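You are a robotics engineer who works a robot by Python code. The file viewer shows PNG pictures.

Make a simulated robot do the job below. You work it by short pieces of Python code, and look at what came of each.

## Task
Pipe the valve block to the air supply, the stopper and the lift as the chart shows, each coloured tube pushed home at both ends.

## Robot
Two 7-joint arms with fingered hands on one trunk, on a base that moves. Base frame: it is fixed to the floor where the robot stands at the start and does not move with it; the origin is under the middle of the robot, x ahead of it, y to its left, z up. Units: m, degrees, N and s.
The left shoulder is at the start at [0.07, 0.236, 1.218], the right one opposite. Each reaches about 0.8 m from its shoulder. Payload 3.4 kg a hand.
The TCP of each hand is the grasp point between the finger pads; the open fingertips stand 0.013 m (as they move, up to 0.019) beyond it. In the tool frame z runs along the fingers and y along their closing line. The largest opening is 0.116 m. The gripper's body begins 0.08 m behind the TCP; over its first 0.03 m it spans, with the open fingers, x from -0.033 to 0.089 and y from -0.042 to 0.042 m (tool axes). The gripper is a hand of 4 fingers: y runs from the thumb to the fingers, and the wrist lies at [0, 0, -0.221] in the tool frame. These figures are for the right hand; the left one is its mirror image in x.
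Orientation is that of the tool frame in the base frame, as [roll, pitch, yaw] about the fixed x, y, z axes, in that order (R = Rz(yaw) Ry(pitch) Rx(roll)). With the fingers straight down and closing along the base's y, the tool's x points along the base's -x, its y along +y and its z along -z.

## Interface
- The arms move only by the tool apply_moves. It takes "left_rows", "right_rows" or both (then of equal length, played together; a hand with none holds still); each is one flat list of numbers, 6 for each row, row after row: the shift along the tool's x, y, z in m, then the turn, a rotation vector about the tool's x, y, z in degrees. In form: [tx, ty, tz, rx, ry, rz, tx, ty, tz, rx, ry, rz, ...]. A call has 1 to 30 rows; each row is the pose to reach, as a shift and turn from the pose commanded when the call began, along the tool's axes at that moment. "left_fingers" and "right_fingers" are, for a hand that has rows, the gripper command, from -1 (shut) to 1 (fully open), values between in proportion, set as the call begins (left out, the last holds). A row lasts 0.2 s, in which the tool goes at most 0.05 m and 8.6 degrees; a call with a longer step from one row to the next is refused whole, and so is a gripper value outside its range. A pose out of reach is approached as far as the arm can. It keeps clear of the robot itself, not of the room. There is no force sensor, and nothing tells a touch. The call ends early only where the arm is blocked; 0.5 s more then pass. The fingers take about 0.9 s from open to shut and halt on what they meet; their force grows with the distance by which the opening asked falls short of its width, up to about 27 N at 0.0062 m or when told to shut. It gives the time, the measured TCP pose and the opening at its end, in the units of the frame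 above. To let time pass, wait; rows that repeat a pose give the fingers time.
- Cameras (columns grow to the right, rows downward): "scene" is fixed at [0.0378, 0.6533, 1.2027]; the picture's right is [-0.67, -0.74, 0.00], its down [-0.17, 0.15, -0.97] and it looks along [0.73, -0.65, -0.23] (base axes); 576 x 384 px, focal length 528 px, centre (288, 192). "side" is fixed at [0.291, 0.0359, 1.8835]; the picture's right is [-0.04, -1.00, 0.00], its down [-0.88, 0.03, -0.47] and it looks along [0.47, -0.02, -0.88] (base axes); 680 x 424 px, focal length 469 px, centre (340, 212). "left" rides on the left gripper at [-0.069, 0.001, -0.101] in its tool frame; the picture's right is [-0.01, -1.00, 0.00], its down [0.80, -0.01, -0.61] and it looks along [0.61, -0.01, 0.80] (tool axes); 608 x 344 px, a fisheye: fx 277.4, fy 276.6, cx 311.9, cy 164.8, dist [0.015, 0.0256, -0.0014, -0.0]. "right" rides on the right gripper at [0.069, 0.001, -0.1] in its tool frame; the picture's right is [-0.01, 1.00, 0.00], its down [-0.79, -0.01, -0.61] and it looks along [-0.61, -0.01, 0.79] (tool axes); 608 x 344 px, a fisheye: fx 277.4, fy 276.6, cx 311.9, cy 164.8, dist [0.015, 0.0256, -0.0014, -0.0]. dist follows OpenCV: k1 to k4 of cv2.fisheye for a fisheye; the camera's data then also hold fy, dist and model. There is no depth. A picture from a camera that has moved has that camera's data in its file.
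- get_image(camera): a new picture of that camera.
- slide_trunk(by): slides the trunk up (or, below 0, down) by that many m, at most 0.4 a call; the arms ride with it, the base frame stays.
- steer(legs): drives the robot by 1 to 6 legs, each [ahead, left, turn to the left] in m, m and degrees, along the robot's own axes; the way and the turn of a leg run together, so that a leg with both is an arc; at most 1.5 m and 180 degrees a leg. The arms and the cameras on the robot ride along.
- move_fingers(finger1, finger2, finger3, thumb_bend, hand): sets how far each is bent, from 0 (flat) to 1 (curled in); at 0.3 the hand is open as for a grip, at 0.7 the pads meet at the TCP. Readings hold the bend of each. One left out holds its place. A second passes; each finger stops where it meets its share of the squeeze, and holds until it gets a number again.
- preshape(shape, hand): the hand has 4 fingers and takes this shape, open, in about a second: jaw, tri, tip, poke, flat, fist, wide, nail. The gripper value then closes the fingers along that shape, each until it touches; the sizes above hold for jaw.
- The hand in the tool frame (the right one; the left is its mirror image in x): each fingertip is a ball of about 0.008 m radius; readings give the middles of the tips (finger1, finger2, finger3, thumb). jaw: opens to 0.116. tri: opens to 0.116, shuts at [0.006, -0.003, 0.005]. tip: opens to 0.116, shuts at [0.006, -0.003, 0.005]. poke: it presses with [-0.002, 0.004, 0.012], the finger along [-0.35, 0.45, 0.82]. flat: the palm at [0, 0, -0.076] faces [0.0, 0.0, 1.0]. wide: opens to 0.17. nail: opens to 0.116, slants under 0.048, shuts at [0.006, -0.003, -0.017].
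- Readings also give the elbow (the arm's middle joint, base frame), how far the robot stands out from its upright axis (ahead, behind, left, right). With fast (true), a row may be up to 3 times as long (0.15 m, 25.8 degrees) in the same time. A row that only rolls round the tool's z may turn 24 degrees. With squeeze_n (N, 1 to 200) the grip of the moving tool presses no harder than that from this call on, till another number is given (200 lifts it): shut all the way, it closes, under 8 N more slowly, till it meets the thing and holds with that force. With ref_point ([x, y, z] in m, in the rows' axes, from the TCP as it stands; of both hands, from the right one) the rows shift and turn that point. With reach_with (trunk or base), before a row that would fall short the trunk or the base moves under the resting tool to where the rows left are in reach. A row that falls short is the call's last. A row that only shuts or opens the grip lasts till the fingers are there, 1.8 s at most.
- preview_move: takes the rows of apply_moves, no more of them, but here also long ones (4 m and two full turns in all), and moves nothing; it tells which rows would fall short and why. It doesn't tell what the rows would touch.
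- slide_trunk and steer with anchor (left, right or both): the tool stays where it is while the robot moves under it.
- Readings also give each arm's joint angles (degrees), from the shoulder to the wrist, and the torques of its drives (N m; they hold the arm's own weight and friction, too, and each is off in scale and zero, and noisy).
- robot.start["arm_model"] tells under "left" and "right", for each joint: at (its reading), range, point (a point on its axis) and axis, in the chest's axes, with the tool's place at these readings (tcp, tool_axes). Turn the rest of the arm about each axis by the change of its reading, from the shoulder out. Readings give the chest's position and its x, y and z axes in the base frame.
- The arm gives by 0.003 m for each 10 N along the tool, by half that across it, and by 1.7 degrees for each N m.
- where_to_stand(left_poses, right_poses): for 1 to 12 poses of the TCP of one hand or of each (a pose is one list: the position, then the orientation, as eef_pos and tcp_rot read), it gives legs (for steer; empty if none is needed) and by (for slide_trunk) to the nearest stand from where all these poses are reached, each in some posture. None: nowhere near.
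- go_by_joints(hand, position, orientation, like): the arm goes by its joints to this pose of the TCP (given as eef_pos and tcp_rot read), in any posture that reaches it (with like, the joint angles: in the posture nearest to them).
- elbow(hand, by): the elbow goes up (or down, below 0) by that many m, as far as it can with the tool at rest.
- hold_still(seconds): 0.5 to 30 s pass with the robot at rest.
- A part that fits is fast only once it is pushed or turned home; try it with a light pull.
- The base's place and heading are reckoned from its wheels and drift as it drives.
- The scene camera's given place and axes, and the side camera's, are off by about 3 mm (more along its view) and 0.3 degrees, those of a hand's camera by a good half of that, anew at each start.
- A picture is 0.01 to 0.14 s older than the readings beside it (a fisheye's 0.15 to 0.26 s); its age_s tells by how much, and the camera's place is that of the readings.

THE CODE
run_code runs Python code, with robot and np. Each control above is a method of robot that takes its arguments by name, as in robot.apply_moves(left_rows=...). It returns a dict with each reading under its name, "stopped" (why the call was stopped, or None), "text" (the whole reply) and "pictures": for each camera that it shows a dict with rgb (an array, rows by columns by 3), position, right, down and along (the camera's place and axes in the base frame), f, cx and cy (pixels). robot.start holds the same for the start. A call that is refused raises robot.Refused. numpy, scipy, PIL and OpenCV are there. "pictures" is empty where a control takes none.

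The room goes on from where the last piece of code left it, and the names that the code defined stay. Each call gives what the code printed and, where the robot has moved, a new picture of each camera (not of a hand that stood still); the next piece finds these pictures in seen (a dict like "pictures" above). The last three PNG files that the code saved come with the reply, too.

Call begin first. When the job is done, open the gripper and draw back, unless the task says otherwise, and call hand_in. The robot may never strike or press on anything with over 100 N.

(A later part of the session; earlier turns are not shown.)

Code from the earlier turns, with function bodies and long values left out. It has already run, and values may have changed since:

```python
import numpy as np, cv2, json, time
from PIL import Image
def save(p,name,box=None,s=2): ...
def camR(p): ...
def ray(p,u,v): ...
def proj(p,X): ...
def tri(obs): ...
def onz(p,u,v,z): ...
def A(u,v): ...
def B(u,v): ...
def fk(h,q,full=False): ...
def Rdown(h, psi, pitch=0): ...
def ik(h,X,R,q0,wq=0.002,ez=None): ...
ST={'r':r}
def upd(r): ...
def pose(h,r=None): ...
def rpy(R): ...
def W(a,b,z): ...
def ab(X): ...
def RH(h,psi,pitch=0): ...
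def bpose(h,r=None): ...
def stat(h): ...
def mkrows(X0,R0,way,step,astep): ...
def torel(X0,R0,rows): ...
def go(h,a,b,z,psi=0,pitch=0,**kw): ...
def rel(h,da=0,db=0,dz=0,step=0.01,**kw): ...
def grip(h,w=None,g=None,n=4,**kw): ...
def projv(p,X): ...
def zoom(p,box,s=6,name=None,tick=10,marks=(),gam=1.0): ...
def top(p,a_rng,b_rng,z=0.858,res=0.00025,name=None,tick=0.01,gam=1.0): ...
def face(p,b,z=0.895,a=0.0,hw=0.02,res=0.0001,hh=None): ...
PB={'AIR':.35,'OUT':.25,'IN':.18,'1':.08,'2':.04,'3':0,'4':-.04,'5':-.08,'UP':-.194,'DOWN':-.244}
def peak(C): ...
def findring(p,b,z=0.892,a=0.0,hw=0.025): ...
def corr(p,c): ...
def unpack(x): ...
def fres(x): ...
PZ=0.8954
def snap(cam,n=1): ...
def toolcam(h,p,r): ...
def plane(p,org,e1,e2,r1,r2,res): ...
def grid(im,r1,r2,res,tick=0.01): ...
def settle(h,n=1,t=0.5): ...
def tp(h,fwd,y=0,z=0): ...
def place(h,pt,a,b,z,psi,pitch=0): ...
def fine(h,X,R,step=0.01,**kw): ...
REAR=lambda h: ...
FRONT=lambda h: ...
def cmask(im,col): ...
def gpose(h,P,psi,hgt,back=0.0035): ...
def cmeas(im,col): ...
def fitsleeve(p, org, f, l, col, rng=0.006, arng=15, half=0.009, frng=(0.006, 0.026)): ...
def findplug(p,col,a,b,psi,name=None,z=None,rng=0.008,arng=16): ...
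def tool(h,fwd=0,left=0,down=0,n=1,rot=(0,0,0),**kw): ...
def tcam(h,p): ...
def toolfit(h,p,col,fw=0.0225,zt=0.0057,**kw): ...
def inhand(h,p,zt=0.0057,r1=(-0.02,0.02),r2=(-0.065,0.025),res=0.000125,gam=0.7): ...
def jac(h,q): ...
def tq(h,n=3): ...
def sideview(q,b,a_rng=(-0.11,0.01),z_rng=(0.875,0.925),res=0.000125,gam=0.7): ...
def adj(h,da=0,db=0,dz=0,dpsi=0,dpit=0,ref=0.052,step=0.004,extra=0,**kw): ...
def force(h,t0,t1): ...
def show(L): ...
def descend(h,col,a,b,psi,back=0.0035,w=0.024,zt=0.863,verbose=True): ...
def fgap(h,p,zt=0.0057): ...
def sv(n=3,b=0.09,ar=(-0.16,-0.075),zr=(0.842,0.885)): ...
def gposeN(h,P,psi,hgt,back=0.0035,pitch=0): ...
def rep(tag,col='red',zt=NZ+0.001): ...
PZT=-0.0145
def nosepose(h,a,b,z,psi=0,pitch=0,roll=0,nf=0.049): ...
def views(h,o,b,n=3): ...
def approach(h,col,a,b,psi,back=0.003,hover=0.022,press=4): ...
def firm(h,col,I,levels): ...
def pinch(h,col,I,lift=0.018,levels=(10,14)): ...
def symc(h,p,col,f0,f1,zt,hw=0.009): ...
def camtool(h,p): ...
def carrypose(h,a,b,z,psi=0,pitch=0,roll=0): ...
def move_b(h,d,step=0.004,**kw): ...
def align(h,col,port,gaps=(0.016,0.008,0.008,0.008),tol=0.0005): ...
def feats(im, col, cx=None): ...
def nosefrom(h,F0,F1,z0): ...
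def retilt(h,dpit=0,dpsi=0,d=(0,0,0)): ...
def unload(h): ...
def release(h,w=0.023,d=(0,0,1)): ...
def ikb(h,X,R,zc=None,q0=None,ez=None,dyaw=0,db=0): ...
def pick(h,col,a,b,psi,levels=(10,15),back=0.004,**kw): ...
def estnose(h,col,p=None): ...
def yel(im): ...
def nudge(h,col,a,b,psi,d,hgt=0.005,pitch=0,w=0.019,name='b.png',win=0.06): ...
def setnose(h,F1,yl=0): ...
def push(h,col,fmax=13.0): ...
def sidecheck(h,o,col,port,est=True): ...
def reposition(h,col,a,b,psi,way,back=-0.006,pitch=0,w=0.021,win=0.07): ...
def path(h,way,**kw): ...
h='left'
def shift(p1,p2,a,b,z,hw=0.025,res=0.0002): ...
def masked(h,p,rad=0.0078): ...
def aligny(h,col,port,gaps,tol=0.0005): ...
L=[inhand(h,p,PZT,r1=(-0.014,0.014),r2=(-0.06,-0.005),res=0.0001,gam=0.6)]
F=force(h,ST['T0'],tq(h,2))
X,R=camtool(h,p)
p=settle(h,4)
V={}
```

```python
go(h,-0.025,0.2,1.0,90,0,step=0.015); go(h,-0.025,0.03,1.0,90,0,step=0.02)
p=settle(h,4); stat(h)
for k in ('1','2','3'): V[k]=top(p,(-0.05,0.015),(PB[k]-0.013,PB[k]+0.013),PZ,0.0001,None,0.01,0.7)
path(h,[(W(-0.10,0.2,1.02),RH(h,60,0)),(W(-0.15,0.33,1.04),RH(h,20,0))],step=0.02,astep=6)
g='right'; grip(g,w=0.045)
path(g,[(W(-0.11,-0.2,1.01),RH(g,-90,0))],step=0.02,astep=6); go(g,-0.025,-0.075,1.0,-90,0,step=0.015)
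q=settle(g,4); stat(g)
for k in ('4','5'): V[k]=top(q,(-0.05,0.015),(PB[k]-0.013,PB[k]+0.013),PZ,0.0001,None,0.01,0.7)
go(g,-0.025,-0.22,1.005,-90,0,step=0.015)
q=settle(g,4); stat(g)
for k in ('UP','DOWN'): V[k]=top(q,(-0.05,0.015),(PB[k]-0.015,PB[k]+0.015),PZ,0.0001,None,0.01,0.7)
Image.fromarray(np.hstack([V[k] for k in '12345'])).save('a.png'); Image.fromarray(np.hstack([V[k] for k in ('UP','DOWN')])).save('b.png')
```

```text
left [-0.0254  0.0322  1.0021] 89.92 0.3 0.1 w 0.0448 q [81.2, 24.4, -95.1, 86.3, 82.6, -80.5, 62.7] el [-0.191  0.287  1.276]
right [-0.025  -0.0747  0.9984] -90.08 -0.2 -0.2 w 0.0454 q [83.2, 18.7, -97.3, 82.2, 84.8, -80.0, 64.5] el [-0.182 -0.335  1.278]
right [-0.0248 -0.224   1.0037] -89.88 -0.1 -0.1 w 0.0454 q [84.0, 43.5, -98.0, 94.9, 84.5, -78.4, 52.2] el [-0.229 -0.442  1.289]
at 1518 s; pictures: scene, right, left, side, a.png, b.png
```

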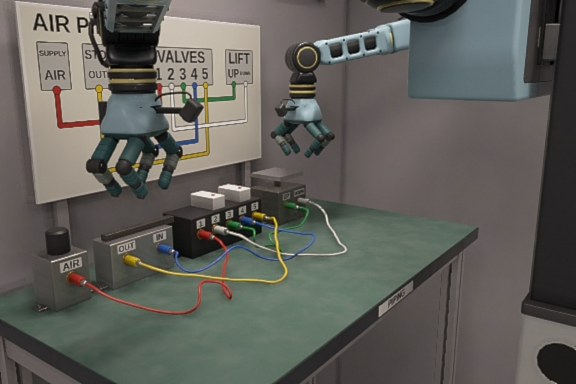

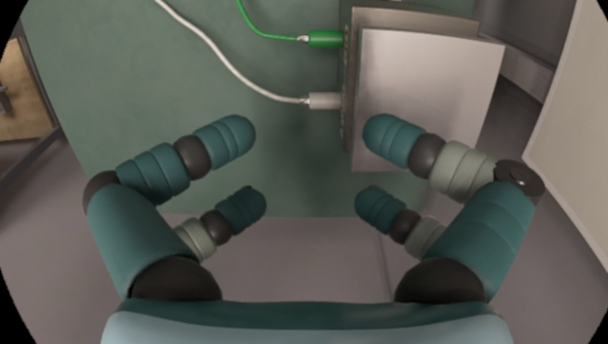

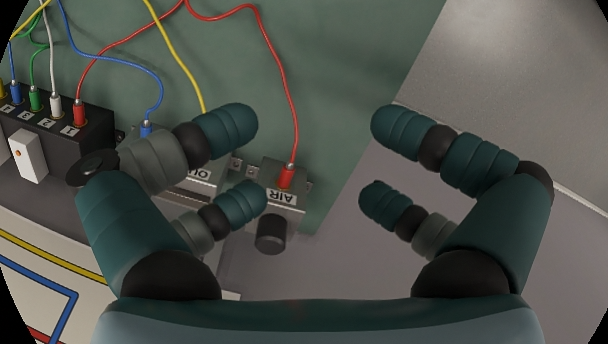

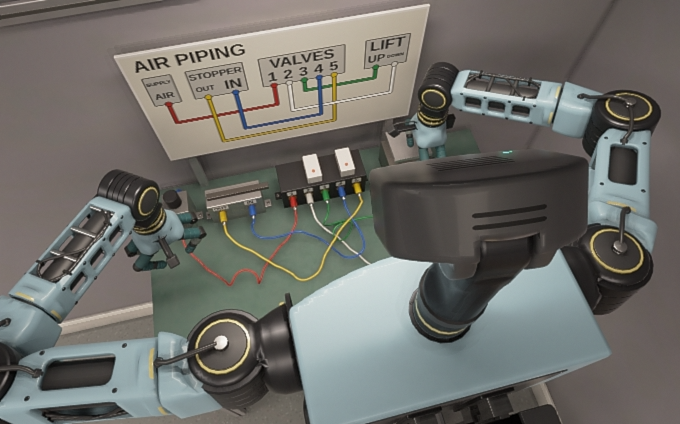

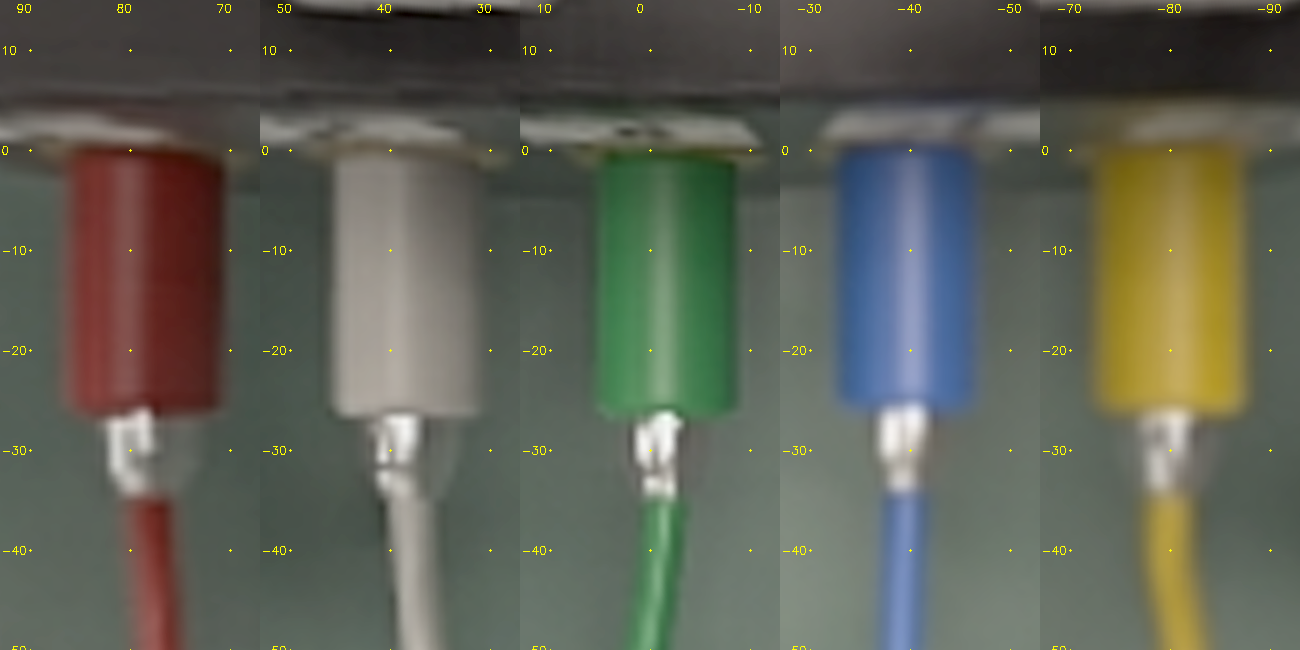

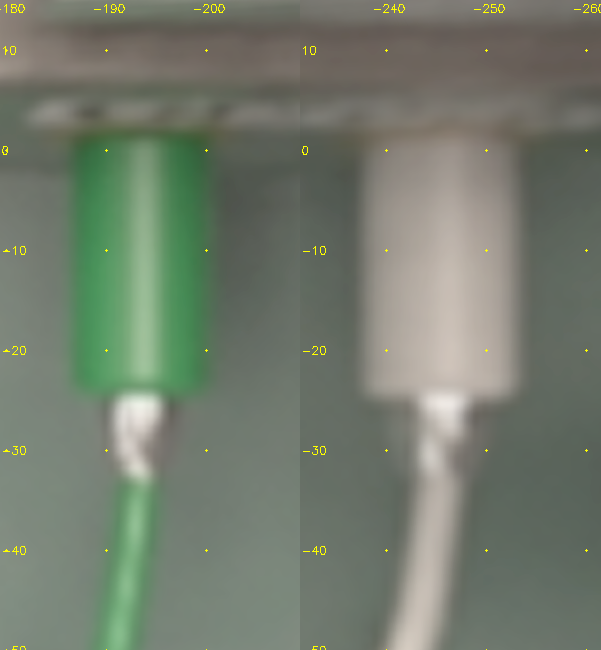

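```python
path('right',[(W(-0.11,-0.27,1.03),RH('right',-60,0)),(W(-0.14,-0.30,1.05),RH('right',-15,0))],step=0.02,astep=6)
go('left',-0.14,0.36,1.06,20,0,step=0.015)
grip('left',g=1,squeeze_n=200); grip('right',g=1,squeeze_n=200)
upd(robot.hold_still(seconds=3)); stat('left'); stat('right')
zoom(snap('side',3),(105,0,445,300),3,'a.png'); zoom(snap('scene',3),(20,170,380,330),3,'b.png')
```

```text
left [-0.1397  0.3587  1.0592] 19.82 -0.2 0.1 w 0.1153 q [85.4, 90.8, -91.8, 118.5, 86.8, -84.2, -42.3] el [-0.425  0.472  1.314]
right [-0.1406 -0.2988  1.0533] -15.08 -0.2 0.4 w 0.116 q [90.5, 74.0, -98.9, 127.7, 84.9, -82.7, -20.9] el [-0.347 -0.528  1.312]
at 1530 s; pictures: scene, right, left, side, a.png, b.png
```

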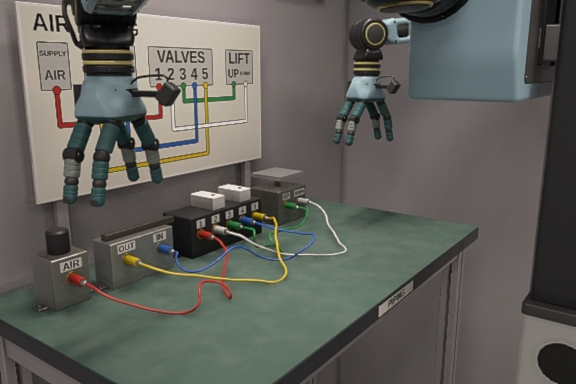

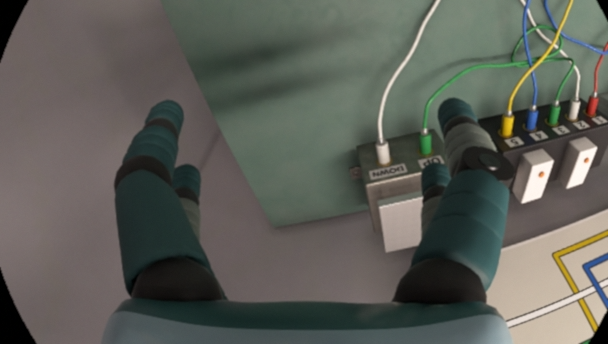

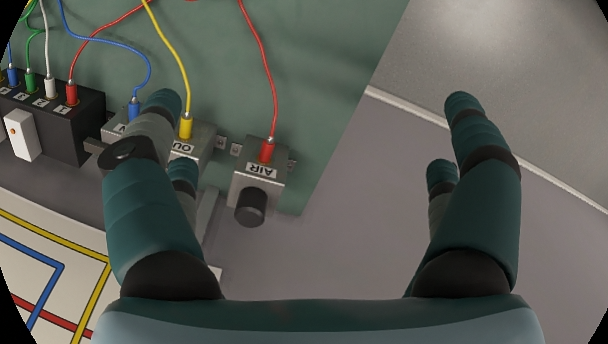

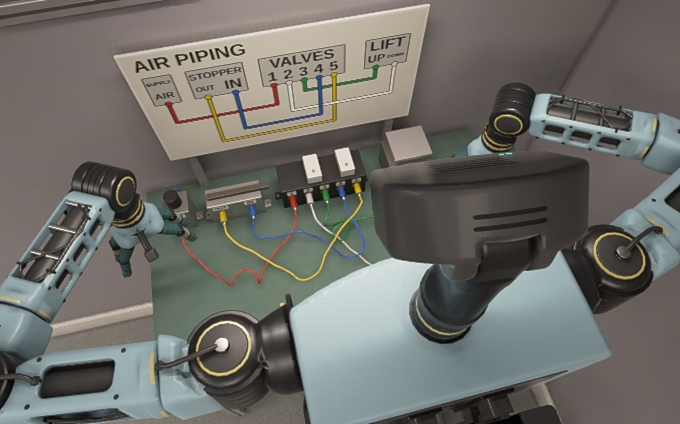

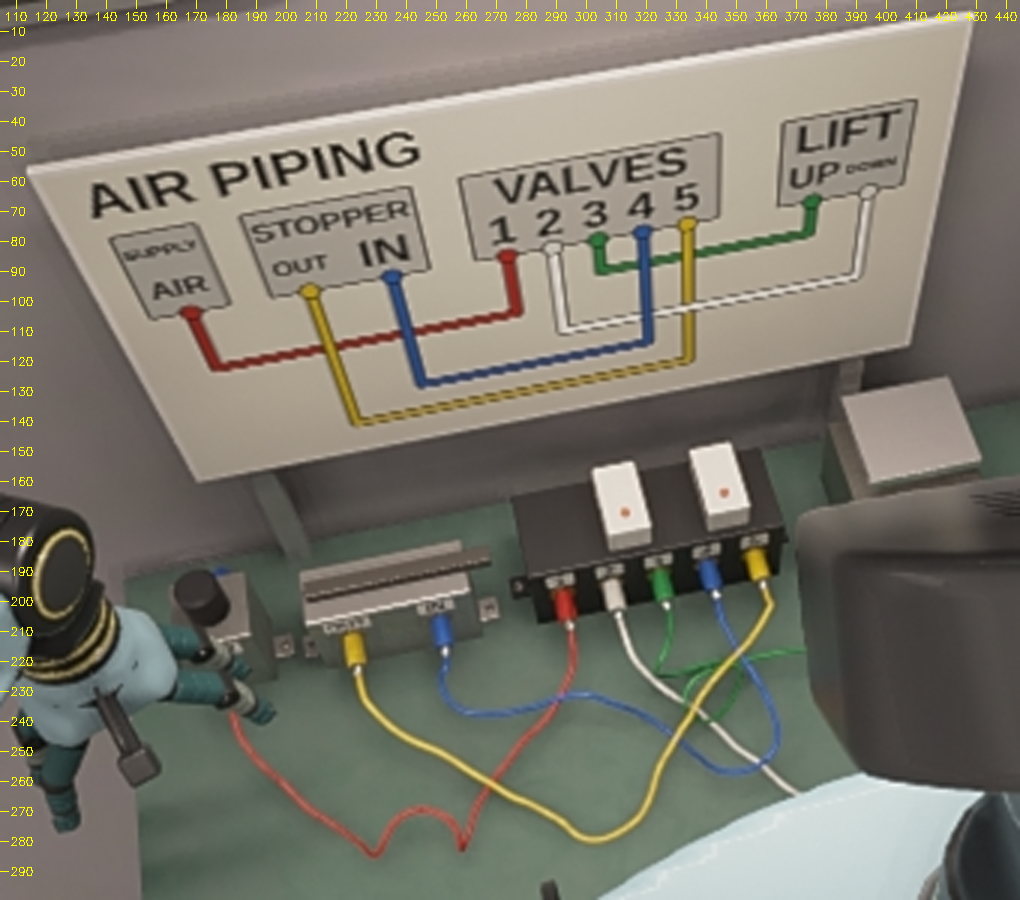

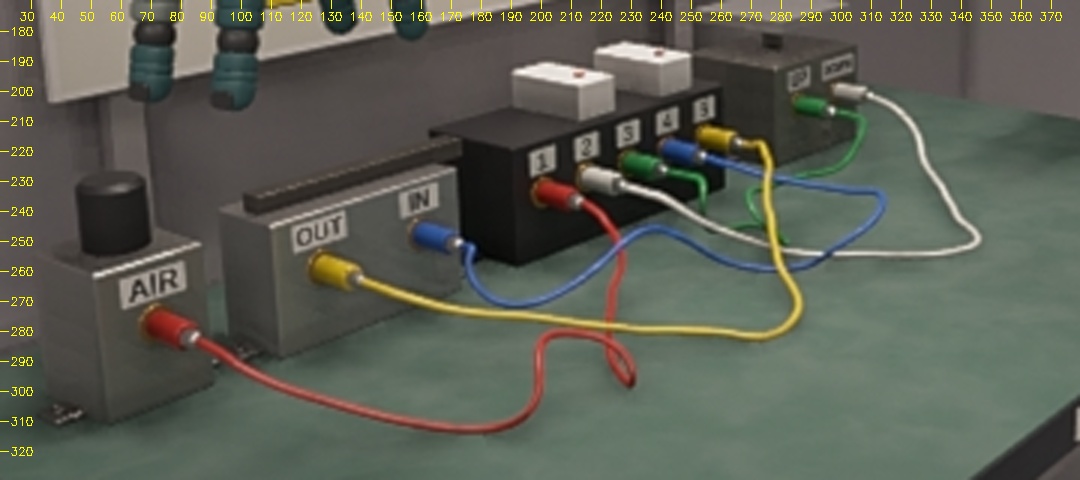

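Request:
hand_in()

```text
Handed in.
```

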